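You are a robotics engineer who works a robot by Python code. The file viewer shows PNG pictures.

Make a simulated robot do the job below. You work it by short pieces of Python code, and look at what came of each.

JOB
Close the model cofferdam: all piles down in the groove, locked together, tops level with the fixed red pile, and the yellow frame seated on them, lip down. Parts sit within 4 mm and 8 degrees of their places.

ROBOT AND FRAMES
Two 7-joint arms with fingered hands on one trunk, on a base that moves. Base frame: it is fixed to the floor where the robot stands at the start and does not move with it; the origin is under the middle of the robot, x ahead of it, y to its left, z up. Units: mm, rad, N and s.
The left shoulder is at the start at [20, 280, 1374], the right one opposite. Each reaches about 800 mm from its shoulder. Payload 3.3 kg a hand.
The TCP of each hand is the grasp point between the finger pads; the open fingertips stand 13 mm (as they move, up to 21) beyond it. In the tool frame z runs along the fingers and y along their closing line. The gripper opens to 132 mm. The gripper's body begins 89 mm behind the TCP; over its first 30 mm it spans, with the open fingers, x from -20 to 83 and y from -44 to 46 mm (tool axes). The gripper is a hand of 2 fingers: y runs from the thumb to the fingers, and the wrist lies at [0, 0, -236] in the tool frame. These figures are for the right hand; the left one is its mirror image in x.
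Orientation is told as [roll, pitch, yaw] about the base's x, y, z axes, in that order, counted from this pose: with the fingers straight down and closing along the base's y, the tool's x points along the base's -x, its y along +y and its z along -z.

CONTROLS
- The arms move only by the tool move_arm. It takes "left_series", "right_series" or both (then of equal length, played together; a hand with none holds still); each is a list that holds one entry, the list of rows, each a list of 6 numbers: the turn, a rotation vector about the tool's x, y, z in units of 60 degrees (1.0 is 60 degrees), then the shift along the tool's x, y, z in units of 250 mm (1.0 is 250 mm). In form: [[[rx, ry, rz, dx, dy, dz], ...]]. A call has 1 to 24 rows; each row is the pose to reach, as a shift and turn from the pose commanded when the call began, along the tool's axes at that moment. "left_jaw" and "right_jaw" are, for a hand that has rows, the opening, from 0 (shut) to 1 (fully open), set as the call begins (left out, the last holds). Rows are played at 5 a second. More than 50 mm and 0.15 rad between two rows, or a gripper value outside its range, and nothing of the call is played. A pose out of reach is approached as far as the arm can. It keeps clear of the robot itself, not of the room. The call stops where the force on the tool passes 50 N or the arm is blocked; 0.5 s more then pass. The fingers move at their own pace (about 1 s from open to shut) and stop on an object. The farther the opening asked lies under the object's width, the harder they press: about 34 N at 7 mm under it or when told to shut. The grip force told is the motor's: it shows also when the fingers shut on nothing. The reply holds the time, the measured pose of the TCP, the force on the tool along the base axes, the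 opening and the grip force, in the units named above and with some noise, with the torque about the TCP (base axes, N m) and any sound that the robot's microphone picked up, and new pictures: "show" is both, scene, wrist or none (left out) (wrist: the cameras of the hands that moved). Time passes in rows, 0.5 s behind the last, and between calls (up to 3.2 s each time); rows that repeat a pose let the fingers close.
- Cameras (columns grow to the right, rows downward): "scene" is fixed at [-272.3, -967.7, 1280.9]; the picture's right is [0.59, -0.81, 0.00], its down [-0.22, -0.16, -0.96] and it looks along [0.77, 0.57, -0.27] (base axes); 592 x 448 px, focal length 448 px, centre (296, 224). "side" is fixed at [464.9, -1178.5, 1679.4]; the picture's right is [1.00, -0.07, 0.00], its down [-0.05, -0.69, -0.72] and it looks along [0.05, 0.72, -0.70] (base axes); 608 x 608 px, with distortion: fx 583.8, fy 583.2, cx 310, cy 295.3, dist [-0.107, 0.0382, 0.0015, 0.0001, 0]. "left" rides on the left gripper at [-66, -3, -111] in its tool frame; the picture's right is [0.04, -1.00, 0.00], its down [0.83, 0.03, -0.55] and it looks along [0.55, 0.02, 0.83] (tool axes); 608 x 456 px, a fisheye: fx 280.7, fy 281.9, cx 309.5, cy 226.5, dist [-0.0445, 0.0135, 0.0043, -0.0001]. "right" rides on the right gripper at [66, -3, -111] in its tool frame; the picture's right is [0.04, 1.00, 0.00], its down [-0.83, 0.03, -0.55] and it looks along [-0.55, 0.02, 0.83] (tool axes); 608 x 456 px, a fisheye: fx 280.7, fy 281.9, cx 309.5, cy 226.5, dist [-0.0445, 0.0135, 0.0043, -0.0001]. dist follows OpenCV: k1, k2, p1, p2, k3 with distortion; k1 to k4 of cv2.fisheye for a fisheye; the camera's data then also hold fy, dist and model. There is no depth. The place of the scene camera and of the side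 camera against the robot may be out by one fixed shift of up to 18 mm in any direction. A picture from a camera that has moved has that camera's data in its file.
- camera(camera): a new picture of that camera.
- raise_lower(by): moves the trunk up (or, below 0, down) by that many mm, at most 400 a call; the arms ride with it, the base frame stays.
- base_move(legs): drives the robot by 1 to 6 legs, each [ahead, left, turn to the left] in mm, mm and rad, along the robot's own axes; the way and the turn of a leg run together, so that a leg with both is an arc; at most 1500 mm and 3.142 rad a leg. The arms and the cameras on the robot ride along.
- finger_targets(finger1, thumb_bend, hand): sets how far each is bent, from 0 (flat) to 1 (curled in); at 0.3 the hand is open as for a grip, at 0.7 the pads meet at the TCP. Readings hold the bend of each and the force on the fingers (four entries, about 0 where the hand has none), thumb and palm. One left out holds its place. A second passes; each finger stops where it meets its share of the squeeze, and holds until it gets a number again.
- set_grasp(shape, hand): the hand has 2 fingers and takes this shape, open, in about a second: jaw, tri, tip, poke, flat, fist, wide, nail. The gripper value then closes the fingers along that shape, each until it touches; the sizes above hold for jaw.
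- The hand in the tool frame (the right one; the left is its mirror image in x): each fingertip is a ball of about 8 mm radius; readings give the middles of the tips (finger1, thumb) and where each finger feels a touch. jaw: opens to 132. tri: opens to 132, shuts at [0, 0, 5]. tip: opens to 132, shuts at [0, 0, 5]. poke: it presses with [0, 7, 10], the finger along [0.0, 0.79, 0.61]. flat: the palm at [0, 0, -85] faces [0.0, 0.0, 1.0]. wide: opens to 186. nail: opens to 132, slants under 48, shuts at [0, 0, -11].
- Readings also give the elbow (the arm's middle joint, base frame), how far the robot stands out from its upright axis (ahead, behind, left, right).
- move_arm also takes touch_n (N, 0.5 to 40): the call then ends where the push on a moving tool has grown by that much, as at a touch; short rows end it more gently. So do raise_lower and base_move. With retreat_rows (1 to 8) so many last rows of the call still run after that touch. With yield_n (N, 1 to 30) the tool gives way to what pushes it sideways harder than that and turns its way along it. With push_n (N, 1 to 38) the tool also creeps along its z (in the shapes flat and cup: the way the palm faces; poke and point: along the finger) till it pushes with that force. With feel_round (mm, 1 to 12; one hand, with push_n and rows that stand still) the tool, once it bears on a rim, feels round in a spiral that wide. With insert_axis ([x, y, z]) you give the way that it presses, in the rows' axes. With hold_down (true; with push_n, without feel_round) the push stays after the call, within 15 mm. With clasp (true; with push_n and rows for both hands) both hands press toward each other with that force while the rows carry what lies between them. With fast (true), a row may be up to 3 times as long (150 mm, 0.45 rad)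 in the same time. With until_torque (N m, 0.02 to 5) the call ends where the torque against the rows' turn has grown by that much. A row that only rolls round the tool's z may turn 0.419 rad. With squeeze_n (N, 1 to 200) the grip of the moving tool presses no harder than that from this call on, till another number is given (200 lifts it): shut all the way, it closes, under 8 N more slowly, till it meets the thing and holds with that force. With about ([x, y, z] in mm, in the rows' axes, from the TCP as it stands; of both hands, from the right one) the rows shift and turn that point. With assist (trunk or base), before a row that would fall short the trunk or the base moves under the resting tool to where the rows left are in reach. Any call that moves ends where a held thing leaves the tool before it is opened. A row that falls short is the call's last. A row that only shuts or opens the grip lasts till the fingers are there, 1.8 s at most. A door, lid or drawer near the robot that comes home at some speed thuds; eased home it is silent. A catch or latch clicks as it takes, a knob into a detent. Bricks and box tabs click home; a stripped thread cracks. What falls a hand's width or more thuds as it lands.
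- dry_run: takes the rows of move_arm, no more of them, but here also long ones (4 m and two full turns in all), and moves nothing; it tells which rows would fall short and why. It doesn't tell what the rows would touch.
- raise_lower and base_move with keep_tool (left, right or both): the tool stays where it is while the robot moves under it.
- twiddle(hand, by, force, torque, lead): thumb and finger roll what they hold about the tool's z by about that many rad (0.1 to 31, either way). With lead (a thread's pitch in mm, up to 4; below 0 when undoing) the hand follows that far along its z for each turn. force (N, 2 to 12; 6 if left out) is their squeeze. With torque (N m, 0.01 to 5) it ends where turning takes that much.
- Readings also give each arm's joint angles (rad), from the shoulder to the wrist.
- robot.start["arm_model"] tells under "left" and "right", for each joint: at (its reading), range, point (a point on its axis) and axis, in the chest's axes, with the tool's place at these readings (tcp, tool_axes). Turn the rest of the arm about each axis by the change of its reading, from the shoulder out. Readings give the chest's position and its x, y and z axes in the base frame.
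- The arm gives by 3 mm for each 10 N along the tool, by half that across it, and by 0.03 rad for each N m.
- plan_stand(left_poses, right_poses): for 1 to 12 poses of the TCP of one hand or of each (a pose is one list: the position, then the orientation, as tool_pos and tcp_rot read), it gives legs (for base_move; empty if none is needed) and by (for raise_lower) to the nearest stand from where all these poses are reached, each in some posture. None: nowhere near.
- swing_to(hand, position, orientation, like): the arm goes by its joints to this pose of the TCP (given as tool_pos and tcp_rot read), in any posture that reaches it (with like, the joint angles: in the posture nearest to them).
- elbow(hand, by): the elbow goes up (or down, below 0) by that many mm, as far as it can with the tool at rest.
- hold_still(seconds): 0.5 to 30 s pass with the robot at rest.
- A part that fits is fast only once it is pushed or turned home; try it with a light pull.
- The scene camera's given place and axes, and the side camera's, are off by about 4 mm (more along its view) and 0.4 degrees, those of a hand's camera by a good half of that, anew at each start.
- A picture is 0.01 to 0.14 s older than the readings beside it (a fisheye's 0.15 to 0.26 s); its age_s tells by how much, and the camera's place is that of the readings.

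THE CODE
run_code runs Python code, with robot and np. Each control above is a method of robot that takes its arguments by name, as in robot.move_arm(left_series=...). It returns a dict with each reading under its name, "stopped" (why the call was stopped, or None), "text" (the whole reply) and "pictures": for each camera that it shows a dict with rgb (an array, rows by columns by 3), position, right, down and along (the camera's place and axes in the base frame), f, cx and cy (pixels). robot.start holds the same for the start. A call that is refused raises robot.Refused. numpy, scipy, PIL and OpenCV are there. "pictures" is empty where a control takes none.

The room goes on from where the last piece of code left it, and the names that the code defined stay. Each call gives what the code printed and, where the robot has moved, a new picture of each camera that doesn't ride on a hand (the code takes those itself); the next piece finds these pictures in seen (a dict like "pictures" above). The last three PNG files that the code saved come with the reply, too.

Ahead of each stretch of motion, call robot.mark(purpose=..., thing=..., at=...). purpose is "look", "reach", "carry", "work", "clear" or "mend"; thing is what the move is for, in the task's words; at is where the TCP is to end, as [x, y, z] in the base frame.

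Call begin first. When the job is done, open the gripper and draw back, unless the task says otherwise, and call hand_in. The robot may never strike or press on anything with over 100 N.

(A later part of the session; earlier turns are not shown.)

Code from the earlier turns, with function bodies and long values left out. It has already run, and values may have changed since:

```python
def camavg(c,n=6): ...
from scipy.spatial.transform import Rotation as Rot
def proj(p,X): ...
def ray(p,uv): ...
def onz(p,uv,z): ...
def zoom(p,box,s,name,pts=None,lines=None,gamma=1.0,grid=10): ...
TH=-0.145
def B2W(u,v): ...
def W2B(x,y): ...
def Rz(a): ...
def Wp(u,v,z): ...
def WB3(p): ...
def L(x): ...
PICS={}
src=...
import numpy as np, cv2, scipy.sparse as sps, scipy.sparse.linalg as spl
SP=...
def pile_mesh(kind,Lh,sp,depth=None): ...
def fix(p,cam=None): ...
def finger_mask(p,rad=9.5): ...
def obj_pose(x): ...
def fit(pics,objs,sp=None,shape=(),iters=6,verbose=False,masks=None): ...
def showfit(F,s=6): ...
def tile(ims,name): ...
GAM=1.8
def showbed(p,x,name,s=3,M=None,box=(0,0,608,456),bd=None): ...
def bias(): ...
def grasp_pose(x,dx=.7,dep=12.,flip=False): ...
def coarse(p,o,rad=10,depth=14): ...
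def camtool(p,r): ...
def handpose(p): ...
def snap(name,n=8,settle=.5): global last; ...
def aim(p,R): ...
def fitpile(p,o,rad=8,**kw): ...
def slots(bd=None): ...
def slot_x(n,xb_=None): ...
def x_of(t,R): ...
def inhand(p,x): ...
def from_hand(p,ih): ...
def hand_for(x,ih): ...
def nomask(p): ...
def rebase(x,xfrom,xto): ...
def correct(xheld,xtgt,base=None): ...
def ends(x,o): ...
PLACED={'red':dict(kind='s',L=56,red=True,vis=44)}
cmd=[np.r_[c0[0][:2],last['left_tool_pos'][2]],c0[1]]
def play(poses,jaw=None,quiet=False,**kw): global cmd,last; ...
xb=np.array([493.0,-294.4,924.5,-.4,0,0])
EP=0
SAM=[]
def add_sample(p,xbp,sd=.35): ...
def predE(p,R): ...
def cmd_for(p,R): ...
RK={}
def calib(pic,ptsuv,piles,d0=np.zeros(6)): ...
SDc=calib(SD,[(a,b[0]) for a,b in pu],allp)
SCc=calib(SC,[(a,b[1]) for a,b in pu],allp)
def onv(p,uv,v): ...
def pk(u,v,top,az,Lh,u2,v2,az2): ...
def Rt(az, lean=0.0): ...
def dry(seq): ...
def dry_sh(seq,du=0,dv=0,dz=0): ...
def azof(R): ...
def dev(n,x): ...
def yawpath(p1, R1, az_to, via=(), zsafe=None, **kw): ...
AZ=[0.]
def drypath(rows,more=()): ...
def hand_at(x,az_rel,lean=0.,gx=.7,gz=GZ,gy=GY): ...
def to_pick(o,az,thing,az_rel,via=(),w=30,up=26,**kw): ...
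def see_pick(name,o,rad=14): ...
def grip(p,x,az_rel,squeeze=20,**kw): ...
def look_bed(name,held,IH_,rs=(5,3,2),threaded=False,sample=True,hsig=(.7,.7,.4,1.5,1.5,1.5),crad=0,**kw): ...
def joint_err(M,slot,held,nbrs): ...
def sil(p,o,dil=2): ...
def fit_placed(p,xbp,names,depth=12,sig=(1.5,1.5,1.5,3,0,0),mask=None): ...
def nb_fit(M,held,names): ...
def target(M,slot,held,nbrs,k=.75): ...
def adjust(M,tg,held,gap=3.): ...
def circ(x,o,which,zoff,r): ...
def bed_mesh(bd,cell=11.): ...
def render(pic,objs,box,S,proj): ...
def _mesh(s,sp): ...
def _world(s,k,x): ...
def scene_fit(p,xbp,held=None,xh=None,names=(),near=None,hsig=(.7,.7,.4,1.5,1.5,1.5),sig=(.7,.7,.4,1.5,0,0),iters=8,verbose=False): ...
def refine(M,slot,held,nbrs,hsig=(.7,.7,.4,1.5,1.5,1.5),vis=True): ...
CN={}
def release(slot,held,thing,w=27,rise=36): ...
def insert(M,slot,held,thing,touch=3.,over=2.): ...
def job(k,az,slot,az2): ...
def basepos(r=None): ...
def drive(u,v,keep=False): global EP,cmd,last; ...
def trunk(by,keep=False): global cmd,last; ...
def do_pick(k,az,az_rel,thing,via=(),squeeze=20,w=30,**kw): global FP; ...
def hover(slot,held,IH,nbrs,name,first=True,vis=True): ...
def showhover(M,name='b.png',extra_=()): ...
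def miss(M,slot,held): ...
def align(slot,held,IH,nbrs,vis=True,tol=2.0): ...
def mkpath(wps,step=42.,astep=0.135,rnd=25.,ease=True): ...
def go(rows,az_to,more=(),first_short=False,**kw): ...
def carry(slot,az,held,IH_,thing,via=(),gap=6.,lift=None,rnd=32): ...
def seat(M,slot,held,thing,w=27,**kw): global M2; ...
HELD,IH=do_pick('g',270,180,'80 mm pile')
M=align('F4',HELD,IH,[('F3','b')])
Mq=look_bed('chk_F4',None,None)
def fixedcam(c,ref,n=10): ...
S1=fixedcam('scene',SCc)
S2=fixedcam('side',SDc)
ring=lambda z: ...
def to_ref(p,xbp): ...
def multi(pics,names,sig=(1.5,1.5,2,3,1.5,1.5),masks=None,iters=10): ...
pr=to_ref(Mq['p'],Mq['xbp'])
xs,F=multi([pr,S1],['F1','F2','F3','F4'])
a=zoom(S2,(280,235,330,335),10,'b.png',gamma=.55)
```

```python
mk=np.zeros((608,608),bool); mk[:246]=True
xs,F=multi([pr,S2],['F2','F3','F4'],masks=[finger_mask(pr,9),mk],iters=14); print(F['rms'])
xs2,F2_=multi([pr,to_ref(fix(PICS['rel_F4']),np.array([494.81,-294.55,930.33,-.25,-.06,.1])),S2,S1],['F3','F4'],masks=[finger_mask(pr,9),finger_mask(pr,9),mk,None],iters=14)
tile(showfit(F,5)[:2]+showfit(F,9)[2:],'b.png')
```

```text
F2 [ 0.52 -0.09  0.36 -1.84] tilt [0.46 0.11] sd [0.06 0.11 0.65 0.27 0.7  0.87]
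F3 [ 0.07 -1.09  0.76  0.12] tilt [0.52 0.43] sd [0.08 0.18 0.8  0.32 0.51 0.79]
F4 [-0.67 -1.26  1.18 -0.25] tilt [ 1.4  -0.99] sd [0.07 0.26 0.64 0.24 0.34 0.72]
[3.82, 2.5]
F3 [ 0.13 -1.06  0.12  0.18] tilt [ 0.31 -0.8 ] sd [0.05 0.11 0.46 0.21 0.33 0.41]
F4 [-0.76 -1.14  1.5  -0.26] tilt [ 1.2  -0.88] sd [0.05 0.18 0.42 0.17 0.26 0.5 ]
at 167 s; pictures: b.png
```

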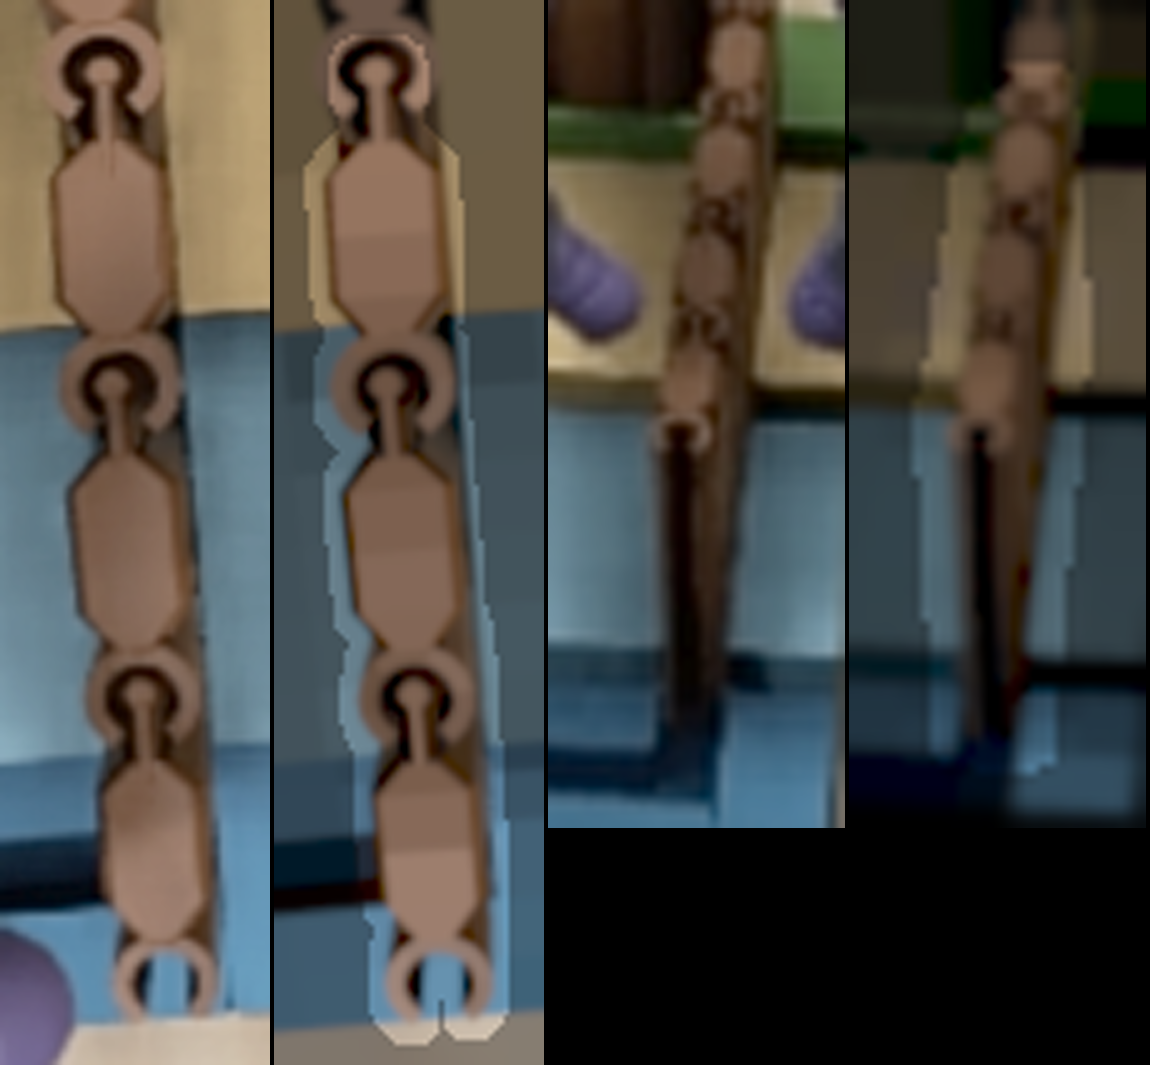

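```python
PLACED['F2']['x']=slot_x('F2')+np.r_[-.05,-.5,.3,-1.8,0,0]; PLACED['F3']['x']=slot_x('F3')+np.r_[-1.1,-.15,.3,.15,0,0]; PLACED['F4']['x']=slot_x('F4')+np.r_[-1.2,.55,1.0,-.25,0,0]
print([dev(n,PLACED[n]['x']) for n in ('F2','F3','F4')])
def brown(rgb):
    a=rgb.astype(np.float32)+4; b=np.clip((a[...,0]/a[...,1]-1.15)/.1,0,1)*(a[...,2]<a[...,1]*1.12); return np.where(a.max(2)<40,.6,b)
def coarse(p,o,rad=10,depth=14):
    t,R=obj_pose(o['x']); Q,K=pile_mesh(o['kind'],o['L'],SP,depth); top=np.array([k[2]<0 for k in K])
    lab=np.array([1 if k[2]<0 else (3 if (k[0]==2 and 15<=k[1]<29) else 2) for k in K])
    Qw=Q@R.T+t; uv=proj(p,Qw.reshape(-1,3)); box=(int(uv[:,0].min())-5,int(uv[:,1].min())-5,int(uv[:,0].max())+6,int(uv[:,1].max())+6)
    im=render(p,[dict(Q=Qw,lab=lab,top=top,layer=0,up=R[:,2])],box,4,proj)
    lut=np.array([[0,0,0,0,0],[130,96,80,1,1],[70,45,30,1,0],[20,14,10,1,0]],np.float32)
    a=np.dstack([cv2.resize(lut[im][...,i],(box[2]-box[0],box[3]-box[1]),interpolation=cv2.INTER_AREA) for i in range(5)]); m=a[...,3]>.9; T=a[...,:3]; tm=a[...,4]>.8
    ring=(cv2.dilate((a[...,4]>.3).astype(np.uint8),np.ones((7,7),np.uint8))>0)&(a[...,3]<.05)
    I=np.pad(p['rgb'].astype(np.float32),((60,60),(60,60),(0,0)),mode='edge'); Bn=np.pad(brown(p['rgb']),60,mode='edge'); best=[]
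    for dy in range(-rad,rad+1):
        for dx in range(-rad,rad+1):
            sl=(slice(box[1]+dy+60,box[3]+dy+60),slice(box[0]+dx+60,box[2]+dx+60)); w=I[sl][m]; g=np.clip((w*T[m]).sum()/(T[m]**2).sum(),.7,1.35)
            best.append((np.minimum(np.linalg.norm(w/g-T[m],axis=1),70).mean()+45*(1-Bn[sl][tm].mean())+25*Bn[sl][ring].mean()+.15*np.hypot(dx,dy),dx,dy))
    e,dx,dy=min(best); c=proj(p,t)[0]; X=onz(p,c+[dx,dy],t[2]); x=np.array(o['x'],float); x[:2]=W2B(*X[:2]); return x,(round(float(e),1),dx,dy)
def topcheck(F,k=0):
    v=F['V'][0]; l=[v.labs[(k,0,i,-1)] for i in (1,2)]; c=255*(np.clip(v.lut[l].mean(0),1,255)/255)**(1/GAM); return c[0]/c[1]
for nm,k in [('g_hover','g'),('b_hover','b'),('k_hover','k'),('c_hover','c'),('e0','e')]:
    p=fix(PICS[nm]); x0=RK[k]['x'].copy(); x0[:2]=WB3(p['tp']+p['tR']@np.array([-4,1.3,0]))[:2]
    xc,e=coarse(p,dict(RK[k],x=x0),14); x,F=fitpile(p,dict(RK[k],x=xc,sig=[3,3,.7,4,0,0],depth=24),rad=0); print(nm,e,(xc-x0)[:2],(x-x0)[:4],F['rms'],round(float(topcheck(F)),2))
def see_pick(name,o,rad=14,lim=5.,sig=(3,3,.7,4,0,0),depth=24):
    p=fix(snap(name)); e,er=predE(*cmd); x0=np.array(o['x'],float); x0[:3]+=WB3(p['tp']-(cmd[0]+e))
    x,F=fitpile(p,dict(o,x=x0,sig=list(sig),depth=depth),rad=rad,iters=9); print('  pile',x,'vs expected',(x-x0)[:4],F['rms'],F['sd'][0][:4],'hue %.2f'%topcheck(F))
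    if np.linalg.norm((x-x0)[:2])>lim or topcheck(F)<1.2: tile([zoom(p,(220,100,400,280),4,'c.png',gamma=.7,grid=20)]+showfit(F),'c.png'); raise RuntimeError('doubtful pile fit')
    return p,x,F
def shoulder(): b=basepos(); return np.array([b[0]+281,b[1]-17,b[2]])
def dry_at(segs,z=None):
    s0=shoulder(); out=[]
    for (us,vs),seq in segs: out+=[(s[0]-(us-s0[0]),s[1]-(vs-s0[1]),s[2]-((z or s0[2])-s0[2]),*s[3:]) for s in seq]
    return dry(out)[:250]
print(shoulder())
for us in (350,335,320):
  for ln in (10,14):
    print(us,ln,dry_at([((us,-50),[(912,-43,978,172,ln),(912,-43,946,172,ln),(895,-45,1062,172,ln)]),((200,-590),[(600,-400,1062,250,ln),(553,-378,1057,270,ln),(553,-378,959,270,ln),(553,-378,1000,270,ln)])]))
```

```text
[array([ 0.5 , -0.05,  0.3 , -1.8 ]), array([ 0.16, -1.1 ,  0.3 ,  0.15]), array([-0.54, -1.2 ,  1.  , -0.25])]
g_hover (35.7, -2, 2) [1.08 1.09] [ 1.38  1.27 -0.03 -0.09] [2.98] 1.5
b_hover (50.4, 3, 1) [-1.51  0.65] [-1.47  1.17 -0.38  0.26] [2.48] 1.52
k_hover (31.0, -2, -2) [-0.97  1.17] [-1.13  0.79 -1.21  0.38] [5.94] 1.34
c_hover (38.3, -3, -4) [-1.45  2.33] [-1.36  2.65 -0.53 -0.45] [5.71] 1.34
e0 (32.3, 0, -2) [0.06 1.12] [ 0.26  1.01 -0.78 -0.  ] [7.94] 1.34
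[ 167.98 -283.93 1297.6 ]
350 10 every row is in reach
350 14 every row is in reach
335 10 every row is in reach
335 14 every row is in reach
320 10 left hand would fall short: row 2 (row 2: joint 3 at its end (1 is at the shoulder); short by 21.0 mm and 0.0 rad; another posture of the arm reaches the last pose; with assist the robot looks for a place from which the rows are in reach)
320 14 every row is in reach
at 167 s; pictures: scene, side
```

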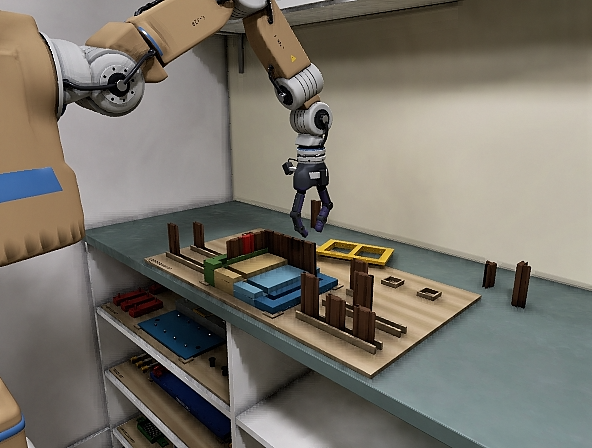

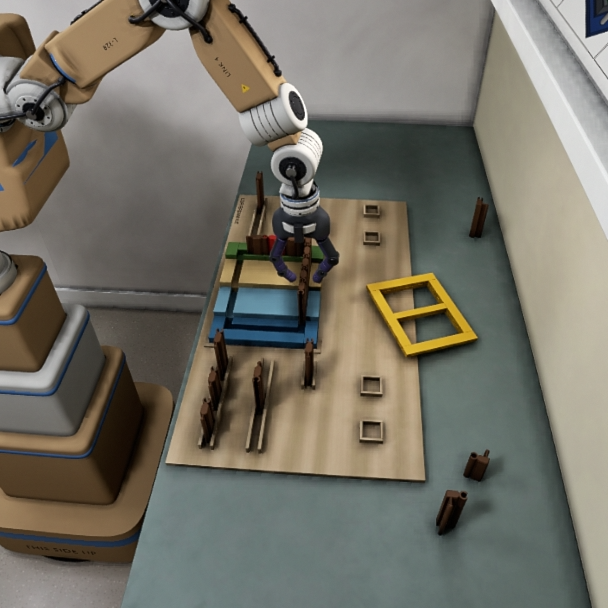

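```python
def onu(p,uv,u):
    d=ray(p,uv); o=np.array(p['position'],float); n=Rz(TH)[:,0]; return WB3(o+d*(u-o@n)/(d@n))
for uv in [(243,33),(300,24),(380,12),(450,1.5)]: print('wall line',onu(SCc,uv,988))
z=onu(SCc,(380,12),988)[2]
for uv in [(178,29.5),(230,19),(300,5)]: print('front',WB3(onz(SCc,uv,z)))
for uv in [(494,3),(550,100),(605,190)]: print('side',WB3(onz(SDc,uv,z)),WB3(onz(SDc,uv,z+20)))
zoom(S1,(160,0,470,90),5,'a.png',gamma=.7,grid=20)
```

```text
wall line [ 988.    376.86 1490.52]
wall line [ 988.     91.98 1491.84]
wall line [ 988.   -209.94 1491.66]
wall line [ 988.   -411.21 1491.54]
front [ 781.13  473.4  1491.66]
front [ 772.5   172.5  1491.66]
front [ 765.25 -122.34 1491.66]
side [ 761.54 -497.96 1491.66] [ 746.41 -564.71 1511.66]
side [ 765.05 -703.13 1491.66] [ 749.52 -746.35 1511.66]
side [ 769.81 -810.66 1491.66] [ 753.73 -841.56 1511.66]
at 167 s; pictures: a.png
```

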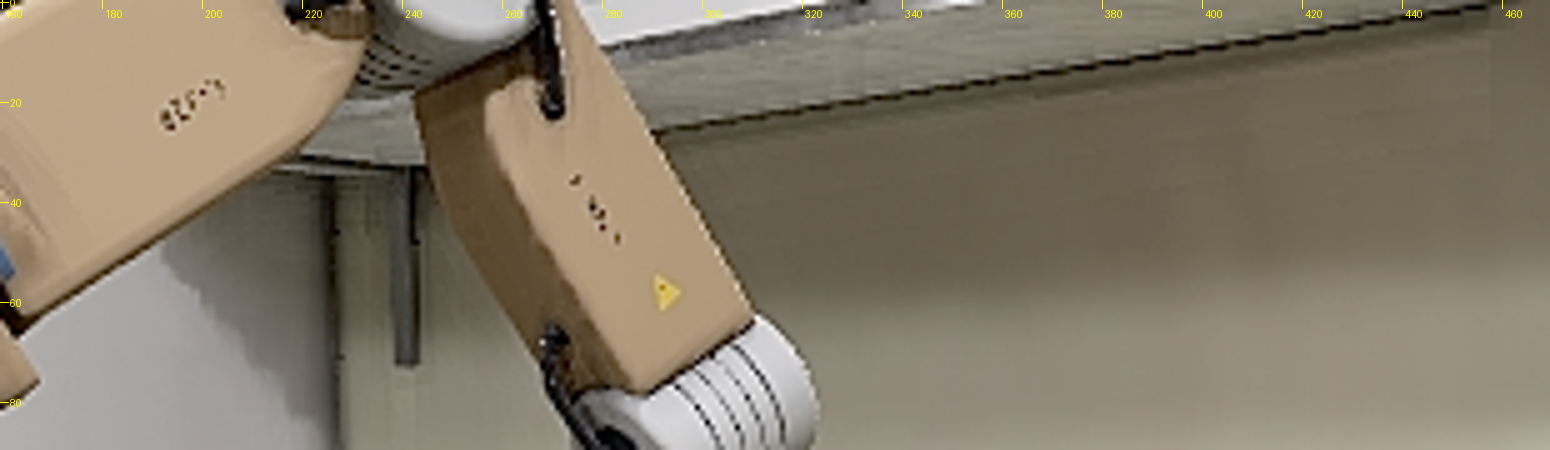

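```python
o=CN['cWall']; o['x'][3]=82; o['x'][2]=954
hp,hR=hand_at(o['x'],90,lean=12,gx=7.5,gy=.3); robot.mark(purpose='reach',thing='long corner pile by the back wall',at=L(hp))
eold=predE(*cmd)
drive(61,-33)
def carry_over(e_er,sd=2.):
    # the hand's landing error, carried to the new stand as a loose first sample
    SAM.append(dict(ep=EP,p=cmd[0].copy(),R=cmd[1].copy(),e=e_er[0],er=e_er[1],sd=sd))
carry_over(eold)
c=cmd_for(hp+np.r_[B2W(-8,0),30],hR); AZ[0]=azof(cmd[1])
rows=yawpath(c[0],c[1],172,[Wp(860,-50,1000)],rnd=40); go(rows,172,more=[(c[0]+np.r_[B2W(8,0),-30],c[1])],jaw=46/132)
p=fix(snap('cw0')); zoom(p,(100,0,520,330),2.5,'b.png',gamma=.7,grid=50)
best=None
for dy in (-12,0,12):
    oo=dict(o,x=o['x']+[0,0,0,dy,0,0],sig=[4,4,3,10,0,0]); oo['x'],e=coarse(p,oo,25); F=fit([p],[oo],iters=12); print(F['x'][0],F['rms'],e)
    if best is None or F['rms'][0]<best['rms'][0]: best=F
xc_=best['x'][0]; print(best['sd']); tile(showfit(best,6),'a.png')
```

```text
base [  62.95  -33.15 1298.6   -90.07] t=170.2 uvz=[ 741.56 -123.04  996.7 ] az=87.61 tilt=[1.56 0.16] F=[-0.2  0.7  0. ] w=29.7 g=0.1 q=[-0.12  2.25 -1.3   1.75 -0.1   0.46  0.08] stop=None [] read-cmd [0.17 4.71 0.  ]
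t=173.0 uvz=[905.78 -42.06 977.1 ] az=172.23 tilt=[11.29 -1.48] F=[0.  0.  0.4] w=47.4 g=0.0 q=[ 0.46  1.87 -1.74  0.94 -0.31  0.68  1.13] stop=None 
[cw0] hand [905.59 -40.05 975.53] az 172.08 tilt [11.59 -1.59] -cmd [ 0.69  7.21 -2.19] read-cam [ 0.22 -2.21  1.77] F [-0.2  0.6  0.2] w 47.4
[915.35 -47.43 952.03  75.06   0.     0.  ] [3.35] (47.5, 8, 1)
[915.34 -47.43 952.04  75.05   0.     0.  ] [3.35] (51.2, 6, 4)
[919.92 -48.07 950.69  87.53   0.     0.  ] [13.91] (62.6, 7, 9)
[array([0.24, 0.08, 0.31, 0.27, 0.  , 0.  ])]
at 174 s; pictures: scene, side, b.png, a.png
```

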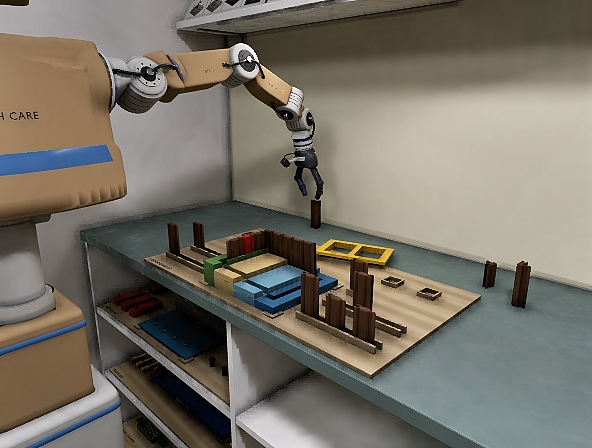

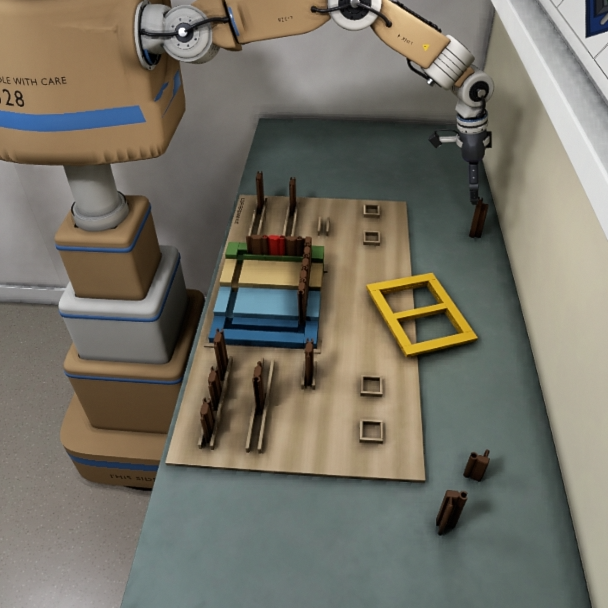

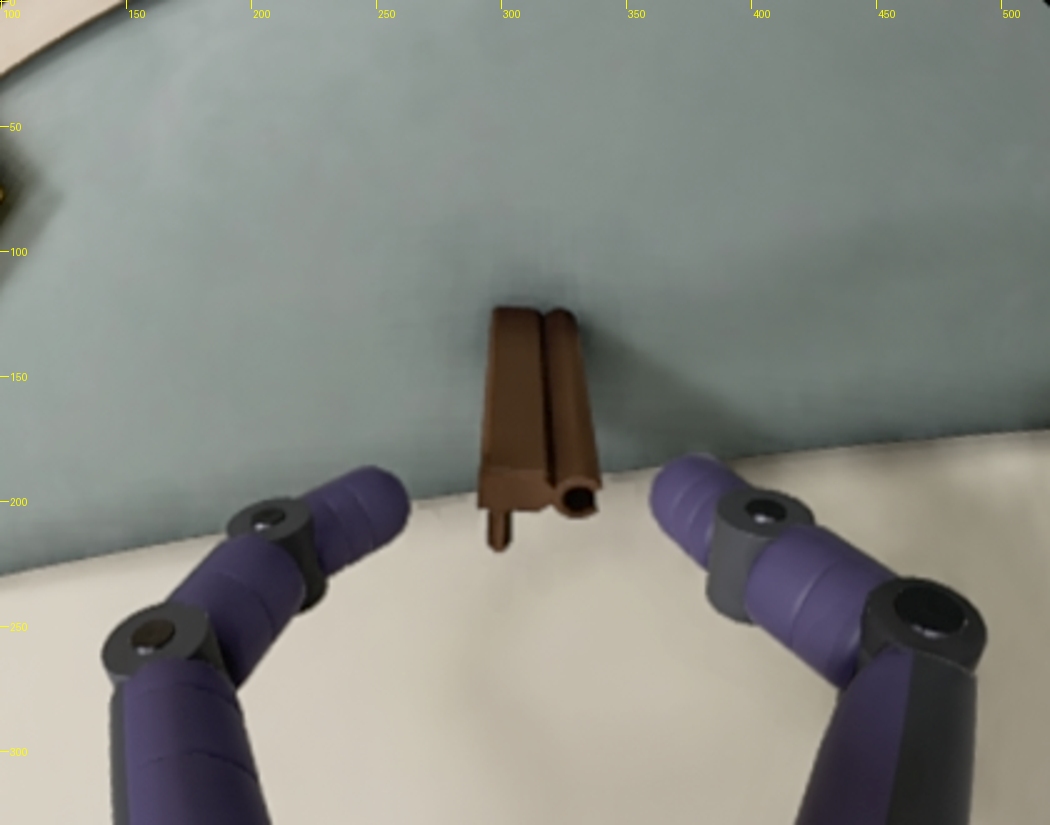

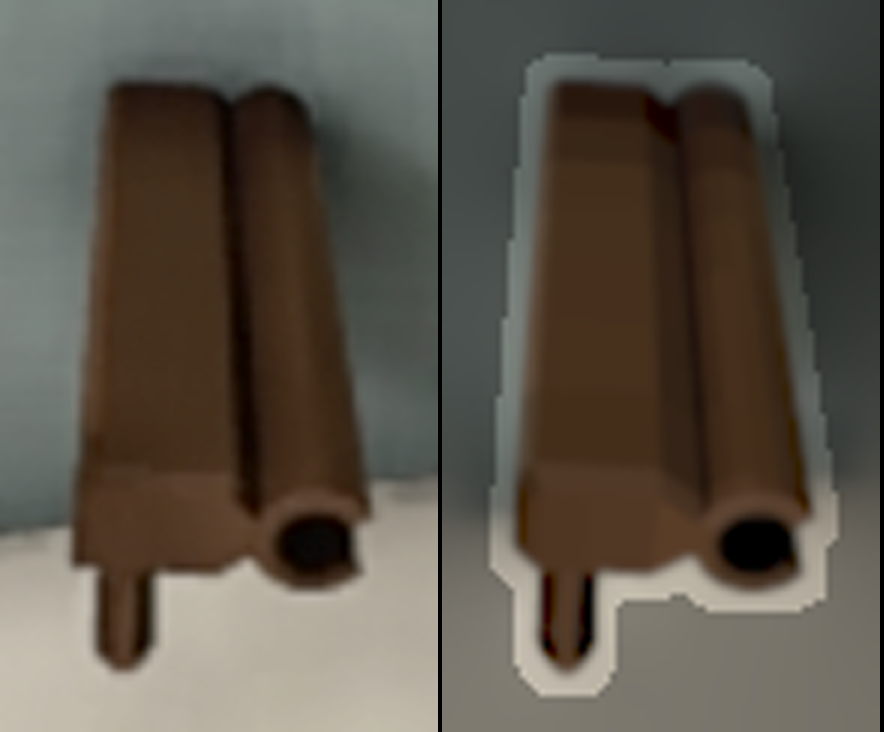

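```python
s2=src.replace("f=lambda h,e,da:[(xs[0]-da,-(h-cc)),(xs[1]-da,-h),","f=lambda h,e,da:[(xs[0]-da,-h+.2),(xs[0]-da+.2,-h),")
s2=s2.replace("for i in range(4): cap(0,i,[(xs[i],-hs[i]),","for i in range(4): cap(0,i,[(xs[i],-(ht if kind=='c' and i==0 else hs[i])),")
s2=s2[s2.index('def pile_mesh'):s2.index('def render')]; exec(s2)
def corner_grip(p,x,az_rel,thing,name,held,squeeze=20,tol=2.2,**kw):
    hp,hR=hand_at(x,az_rel,**kw); c=(cmd[0]+hp-p['tp'],hR@p['tR'].T@cmd[1])
    robot.mark(purpose='reach',thing=thing,at=L(c[0]))
    Rm=cmd[1]@Rot.from_rotvec(Rot.from_matrix(cmd[1].T@c[1]).as_rotvec()*.95).as_matrix()
    go(mkpath([(c[0]+[0,0,20],Rm),c],step=12,astep=.09,rnd=6),AZ[0]+np.degrees(Rot.from_matrix(c[1]@cmd[1].T).as_rotvec()[2]))
    q=fix(snap(name)); x0=np.array(x,float); x0[:3]+=WB3(q['tp']-hp)
    x1,F=fitpile(q,dict(held,x=x0,sig=[3,3,1.5,3,0,0]),rad=8,iters=10); hp,hR=hand_at(x1,az_rel,**kw); d=hp-q['tp']
    print('  to go',q['tR'].T@d,np.degrees(Rot.from_matrix(q['tR'].T@hR).as_rotvec()),F['rms'])
    if np.linalg.norm(d)>5: tile(showfit(F,5),'c.png'); raise RuntimeError('far off')
    if np.abs((q['tR'].T@d)[:2]).max()>tol*.55: play([(cmd[0]+d,cmd[1])],quiet=True)
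    else: d=d*0
    r=play([tuple(cmd)]*4,jaw=0,squeeze_n=squeeze); print(r['left_fingertips'],r['left_finger forces'])
    t,R=obj_pose(x1); IH=(q['tR'].T@(t-q['tp']-d),q['tR'].T@R)
    q=fix(snap(name+'g',settle=0)); x2,F=fitpile(nomask(q),dict(held,x=from_hand(q,IH),sig=[2,2,1,3,3,3]),rad=4,iters=10); IH2=inhand(q,x2); print('  gripped',x2,F['rms'],IH[0],IH2[0])
    tile([zoom(q,(240,100,390,260),5,'b.png',gamma=.6,grid=20)]+showfit(F,5),'b.png'); return IH2
HELD=dict(kind='c',L=92)
IH=corner_grip(p,xc_,90,'long corner pile by the back wall','cw1',HELD,lean=12,gx=7.5,gy=0.)
```

```text
t=174.9 uvz=[918.91 -43.38 947.1 ] az=165.13 tilt=[11.45 -2.98] F=[ 0.3 -0.9 -0.5] w=47.4 g=0.0 q=[ 0.64  1.74 -2.04  0.74 -0.14  0.76  1.12] stop=None 
[cw1] hand [919.4  -41.66 946.5 ] az 165.12 tilt [11.55 -3.02] -cmd [ 0.5   6.35 -1.33] read-cam [-0.5  -1.62  0.6 ] F [-0.2 -1.3  0.4] w 47.4
  to go [-0.26 -0.4  -0.12] [-0.09 -0.03  0.22] [2.92]
t=177.6 uvz=[918.79 -43.9  947.3 ] az=165.13 tilt=[11.45 -2.98] F=[ 0.2 -0.2 -0.3] w=23.2 g=9.0 q=[ 0.64  1.74 -2.03  0.75 -0.14  0.76  1.11] stop=None 
[[-0.6, 19.1, 4.7], [0.1, -19.5, 5.5]] [7.8, 0.0, 0.0, 0.0, 8.9, 0.0]
[cw1g] hand [919.69 -42.1  945.54] az 165.12 tilt [11.63 -3.06] -cmd [ 0.79  5.91 -2.3 ] read-cam [-0.9  -1.8   1.76] F [ 0.2 -0.2 -0.3] w 23.2
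  gripped [914.93 -48.22 952.09  76.87   0.31  -0.61] [4.3] [-1.29  7.08 -6.87] [-1.59  7.13 -7.05]
at 178 s; pictures: scene, side, b.png
```

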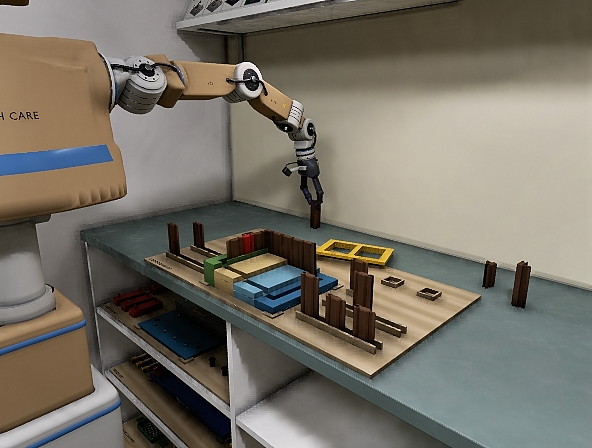

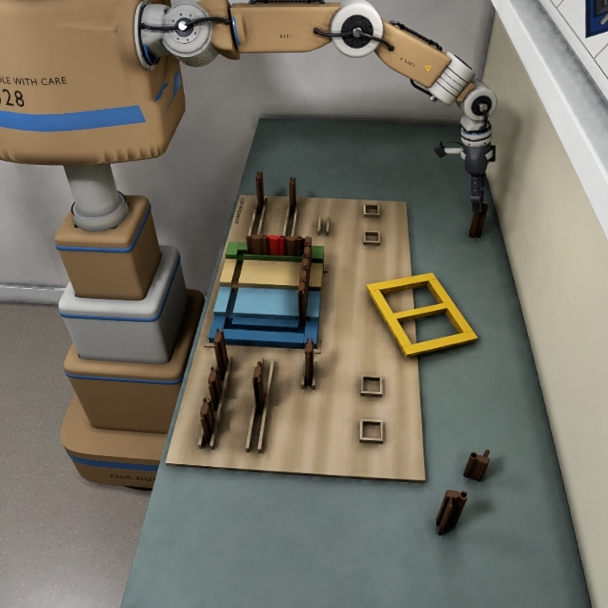

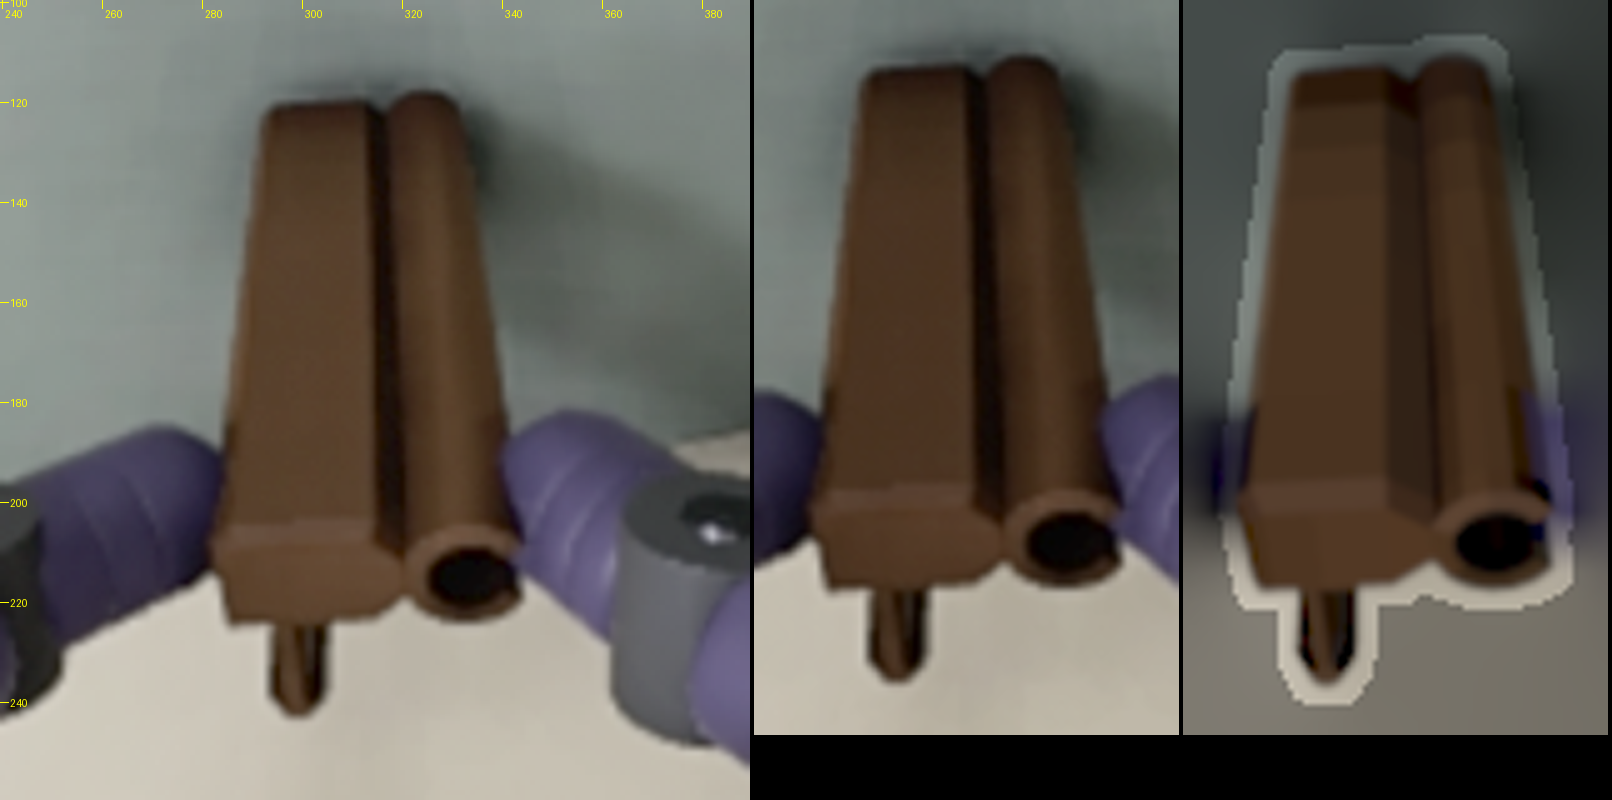

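```python
s0=shoulder(); S_=(200,-590); dS=np.array([S_[0]-s0[0],S_[1]-s0[1]])
hp,hR=hand_for(slot_x('C3')+[20,0,92+14,0,0,0],IH); c=cmd_for(hp-np.r_[B2W(*dS),0],hR); print(WB3(c[0]),azof(c[1]))
robot.mark(purpose='carry',thing='long corner pile',at=L(hand_for(slot_x('C3'),IH)[0]))
rows=yawpath(c[0],c[1],268,[cmd[0]+[0,0,55],Wp(830,20,1060)],rnd=45)
fin=cmd_for(hand_for(slot_x('C3'),IH)[0]-np.r_[B2W(*dS),0],hR)
go(rows,268,more=[(fin[0]+[0,0,96],fin[1]),fin])
eold=predE(*cmd); drive(S_[0]-281,S_[1]+17); carry_over(eold)
M=look_bed('C3_h0',HELD,IH,hsig=(1.5,1.5,.7,3,3,3),rs=(10,6,3,2))
refine(M,'C3',HELD,[('F4','b')],vis=['F4','F3']); showhover(M)
```

```text
[ 716.92  156.82 1065.66] -92.08698900733584
t=182.0 uvz=[ 716.51  159.91 1064.7 ] az=-92.13 tilt=[ 0.63 12.38] F=[-0.4  0.  -0.2] w=24.4 g=9.3 q=[ 0.71  2.56 -1.86  1.68 -0.83  0.46  2.32] stop=None 
base [ -78.58 -575.39 1297.    -90.3 ] t=185.9 uvz=[ 571.63 -378.78 1065.3 ] az=-92.13 tilt=[ 0.63 12.26] F=[-0.6 -0.5 -0.1] w=24.4 g=9.3 q=[ 0.71  2.56 -1.86  1.68 -0.83  0.46  2.32] stop=None [] read-cmd [-4.61  9.24 -0.36]
[C3_h0] hand [ 570.56 -379.14 1065.06] az -92.10 tilt [ 0.76 12.46] -cmd [-5.68  8.88 -0.59] read-cam [1.01 0.05 0.34] F [ 0.  -0.6  0. ] w 24.4
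  bed [ 493.81 -289.49  924.81   -0.39   -0.2     0.06] off guess [6.03 3.28 1.05] 215 0.11 sd [0.31 0.28 0.76]
  held [ 576.62 -387.24 1070.31  179.36    0.33   -0.37] [5.51] inhand [-1.09  7.17 -6.14] sd [0.05 0.15 0.17 0.19 0.11 0.09]
  refined: held-target [18.07 -9.08 12.19 -0.28  0.21 -0.34] joints [array([18.3 , -9.6 , 11.16])] nb {'F4': array([-0.31, -1.43,  0.97, -0.48]), 'F3': array([ 0.16, -1.1 ,  0.3 ,  0.15])} [6.11]
at 186 s; pictures: scene, side, b.png
```

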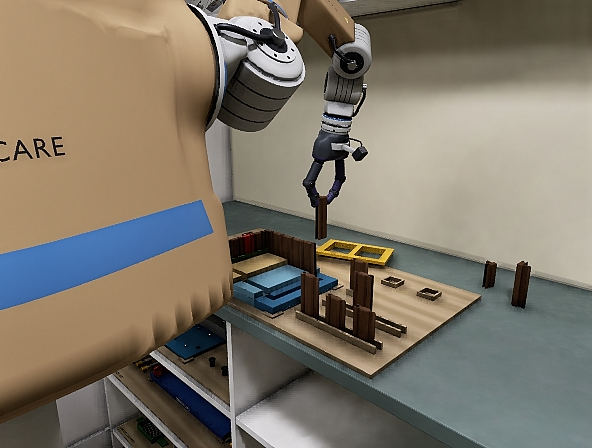

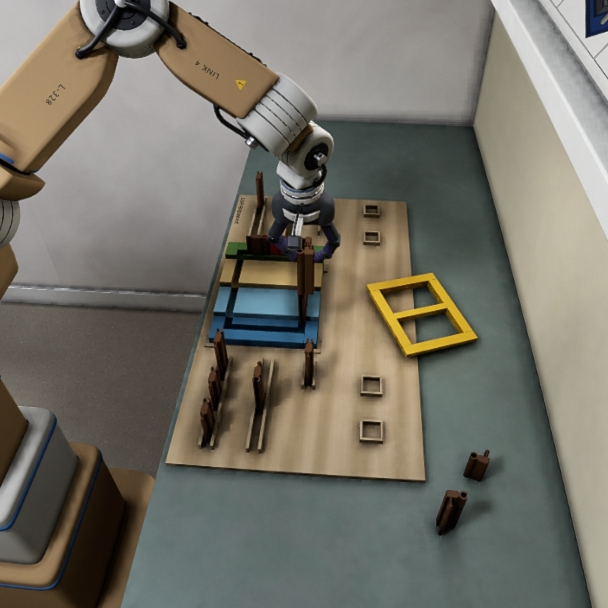

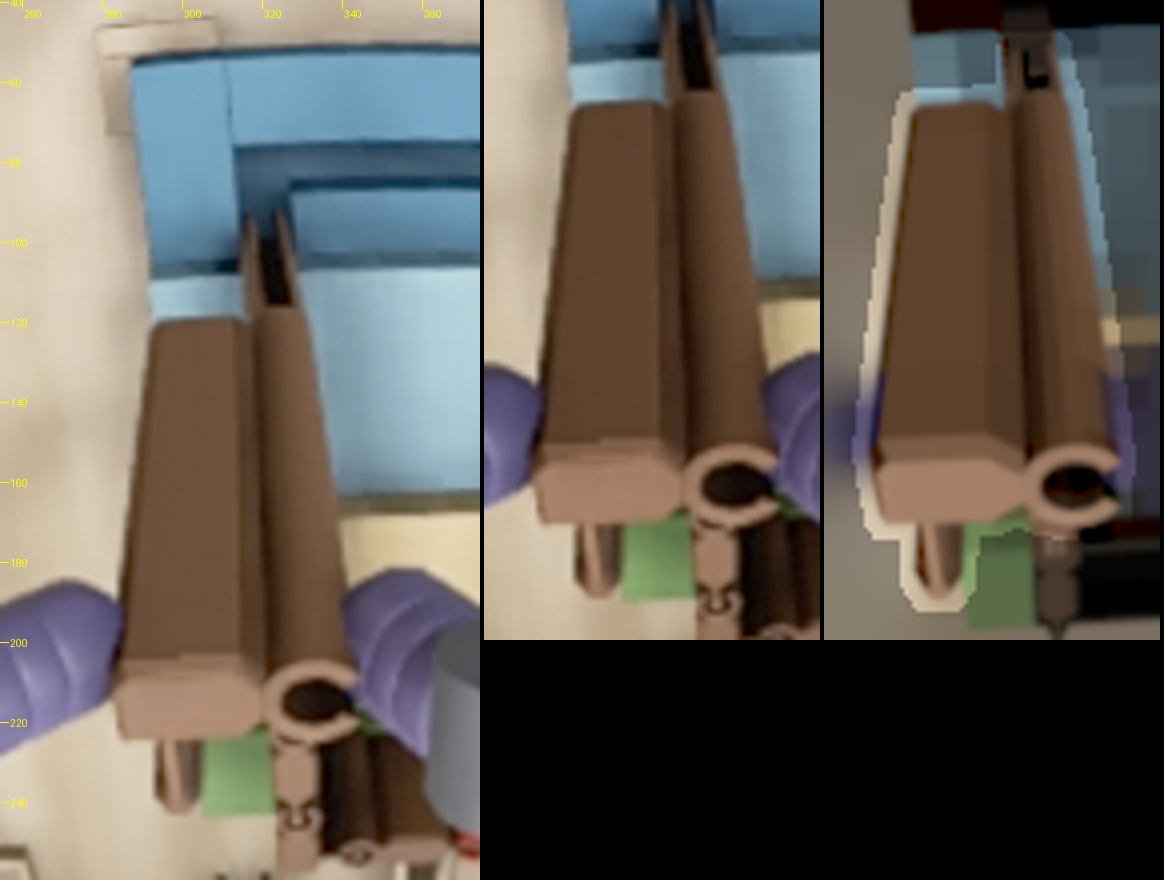

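```python
SAM[-2]['sd']=30.
tg=slot_x('C3'); M['nb']={}; tg=target(M,'C3',HELD,[('F4','b')]); print(dev('C3',tg))
robot.mark(purpose='carry',thing='long corner pile',at=L(hand_for(slot_x('C3'),M['IH'])[0]))
c=correct(M['xh'],tg+[0,0,92+5,0,0,0]); go(mkpath([c],step=9),268)
M=look_bed('C3_h1',HELD,M['IH'],rs=(6,4,2.5,2)); refine(M,'C3',HELD,[('F4','b')],vis=[]); showhover(M); print(miss(M,'C3',HELD))
showbed(M['p'],M['xbp'],'a.png',4,M['B']['M'],(250,20,520,270))
```

```text
[ 0.7  -0.36  0.    0.  ]
t=187.7 uvz=[ 553.33 -370.44 1058.8 ] az=-91.96 tilt=[ 1.   12.48] F=[0.  0.1 0.6] w=24.4 g=9.3 q=[ 0.56  2.56 -2.01  1.78 -0.54  0.46  2.44] stop=None 
[C3_h1] hand [ 553.22 -370.52 1059.18] az -91.75 tilt [ 0.93 12.59] -cmd [-5.15  8.29  0.72] read-cam [ 0.3   0.21 -0.48] F [ 0.3  0.1 -0.4] w 24.4
  bed [ 493.87 -290.33  926.3    -0.42   -0.34   -0.03] off guess [-0.62 -0.75 -0.03] 214 0.11 sd [0.26 0.2  0.47]
  held [ 559.46 -377.82 1062.47  179.77    0.12   -0.18] [6.65] inhand [-0.93  7.16 -5.9 ] sd [0.05 0.14 0.17 0.24 0.12 0.08]
  refined: held-target [ 0.78  0.18  4.39  0.23  0.2  -0.2 ] joints [array([ 0.97, -0.45,  3.34])] nb {} [9.28]
0.5078190589064402
at 188 s; pictures: scene, side, b.png, a.png
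```

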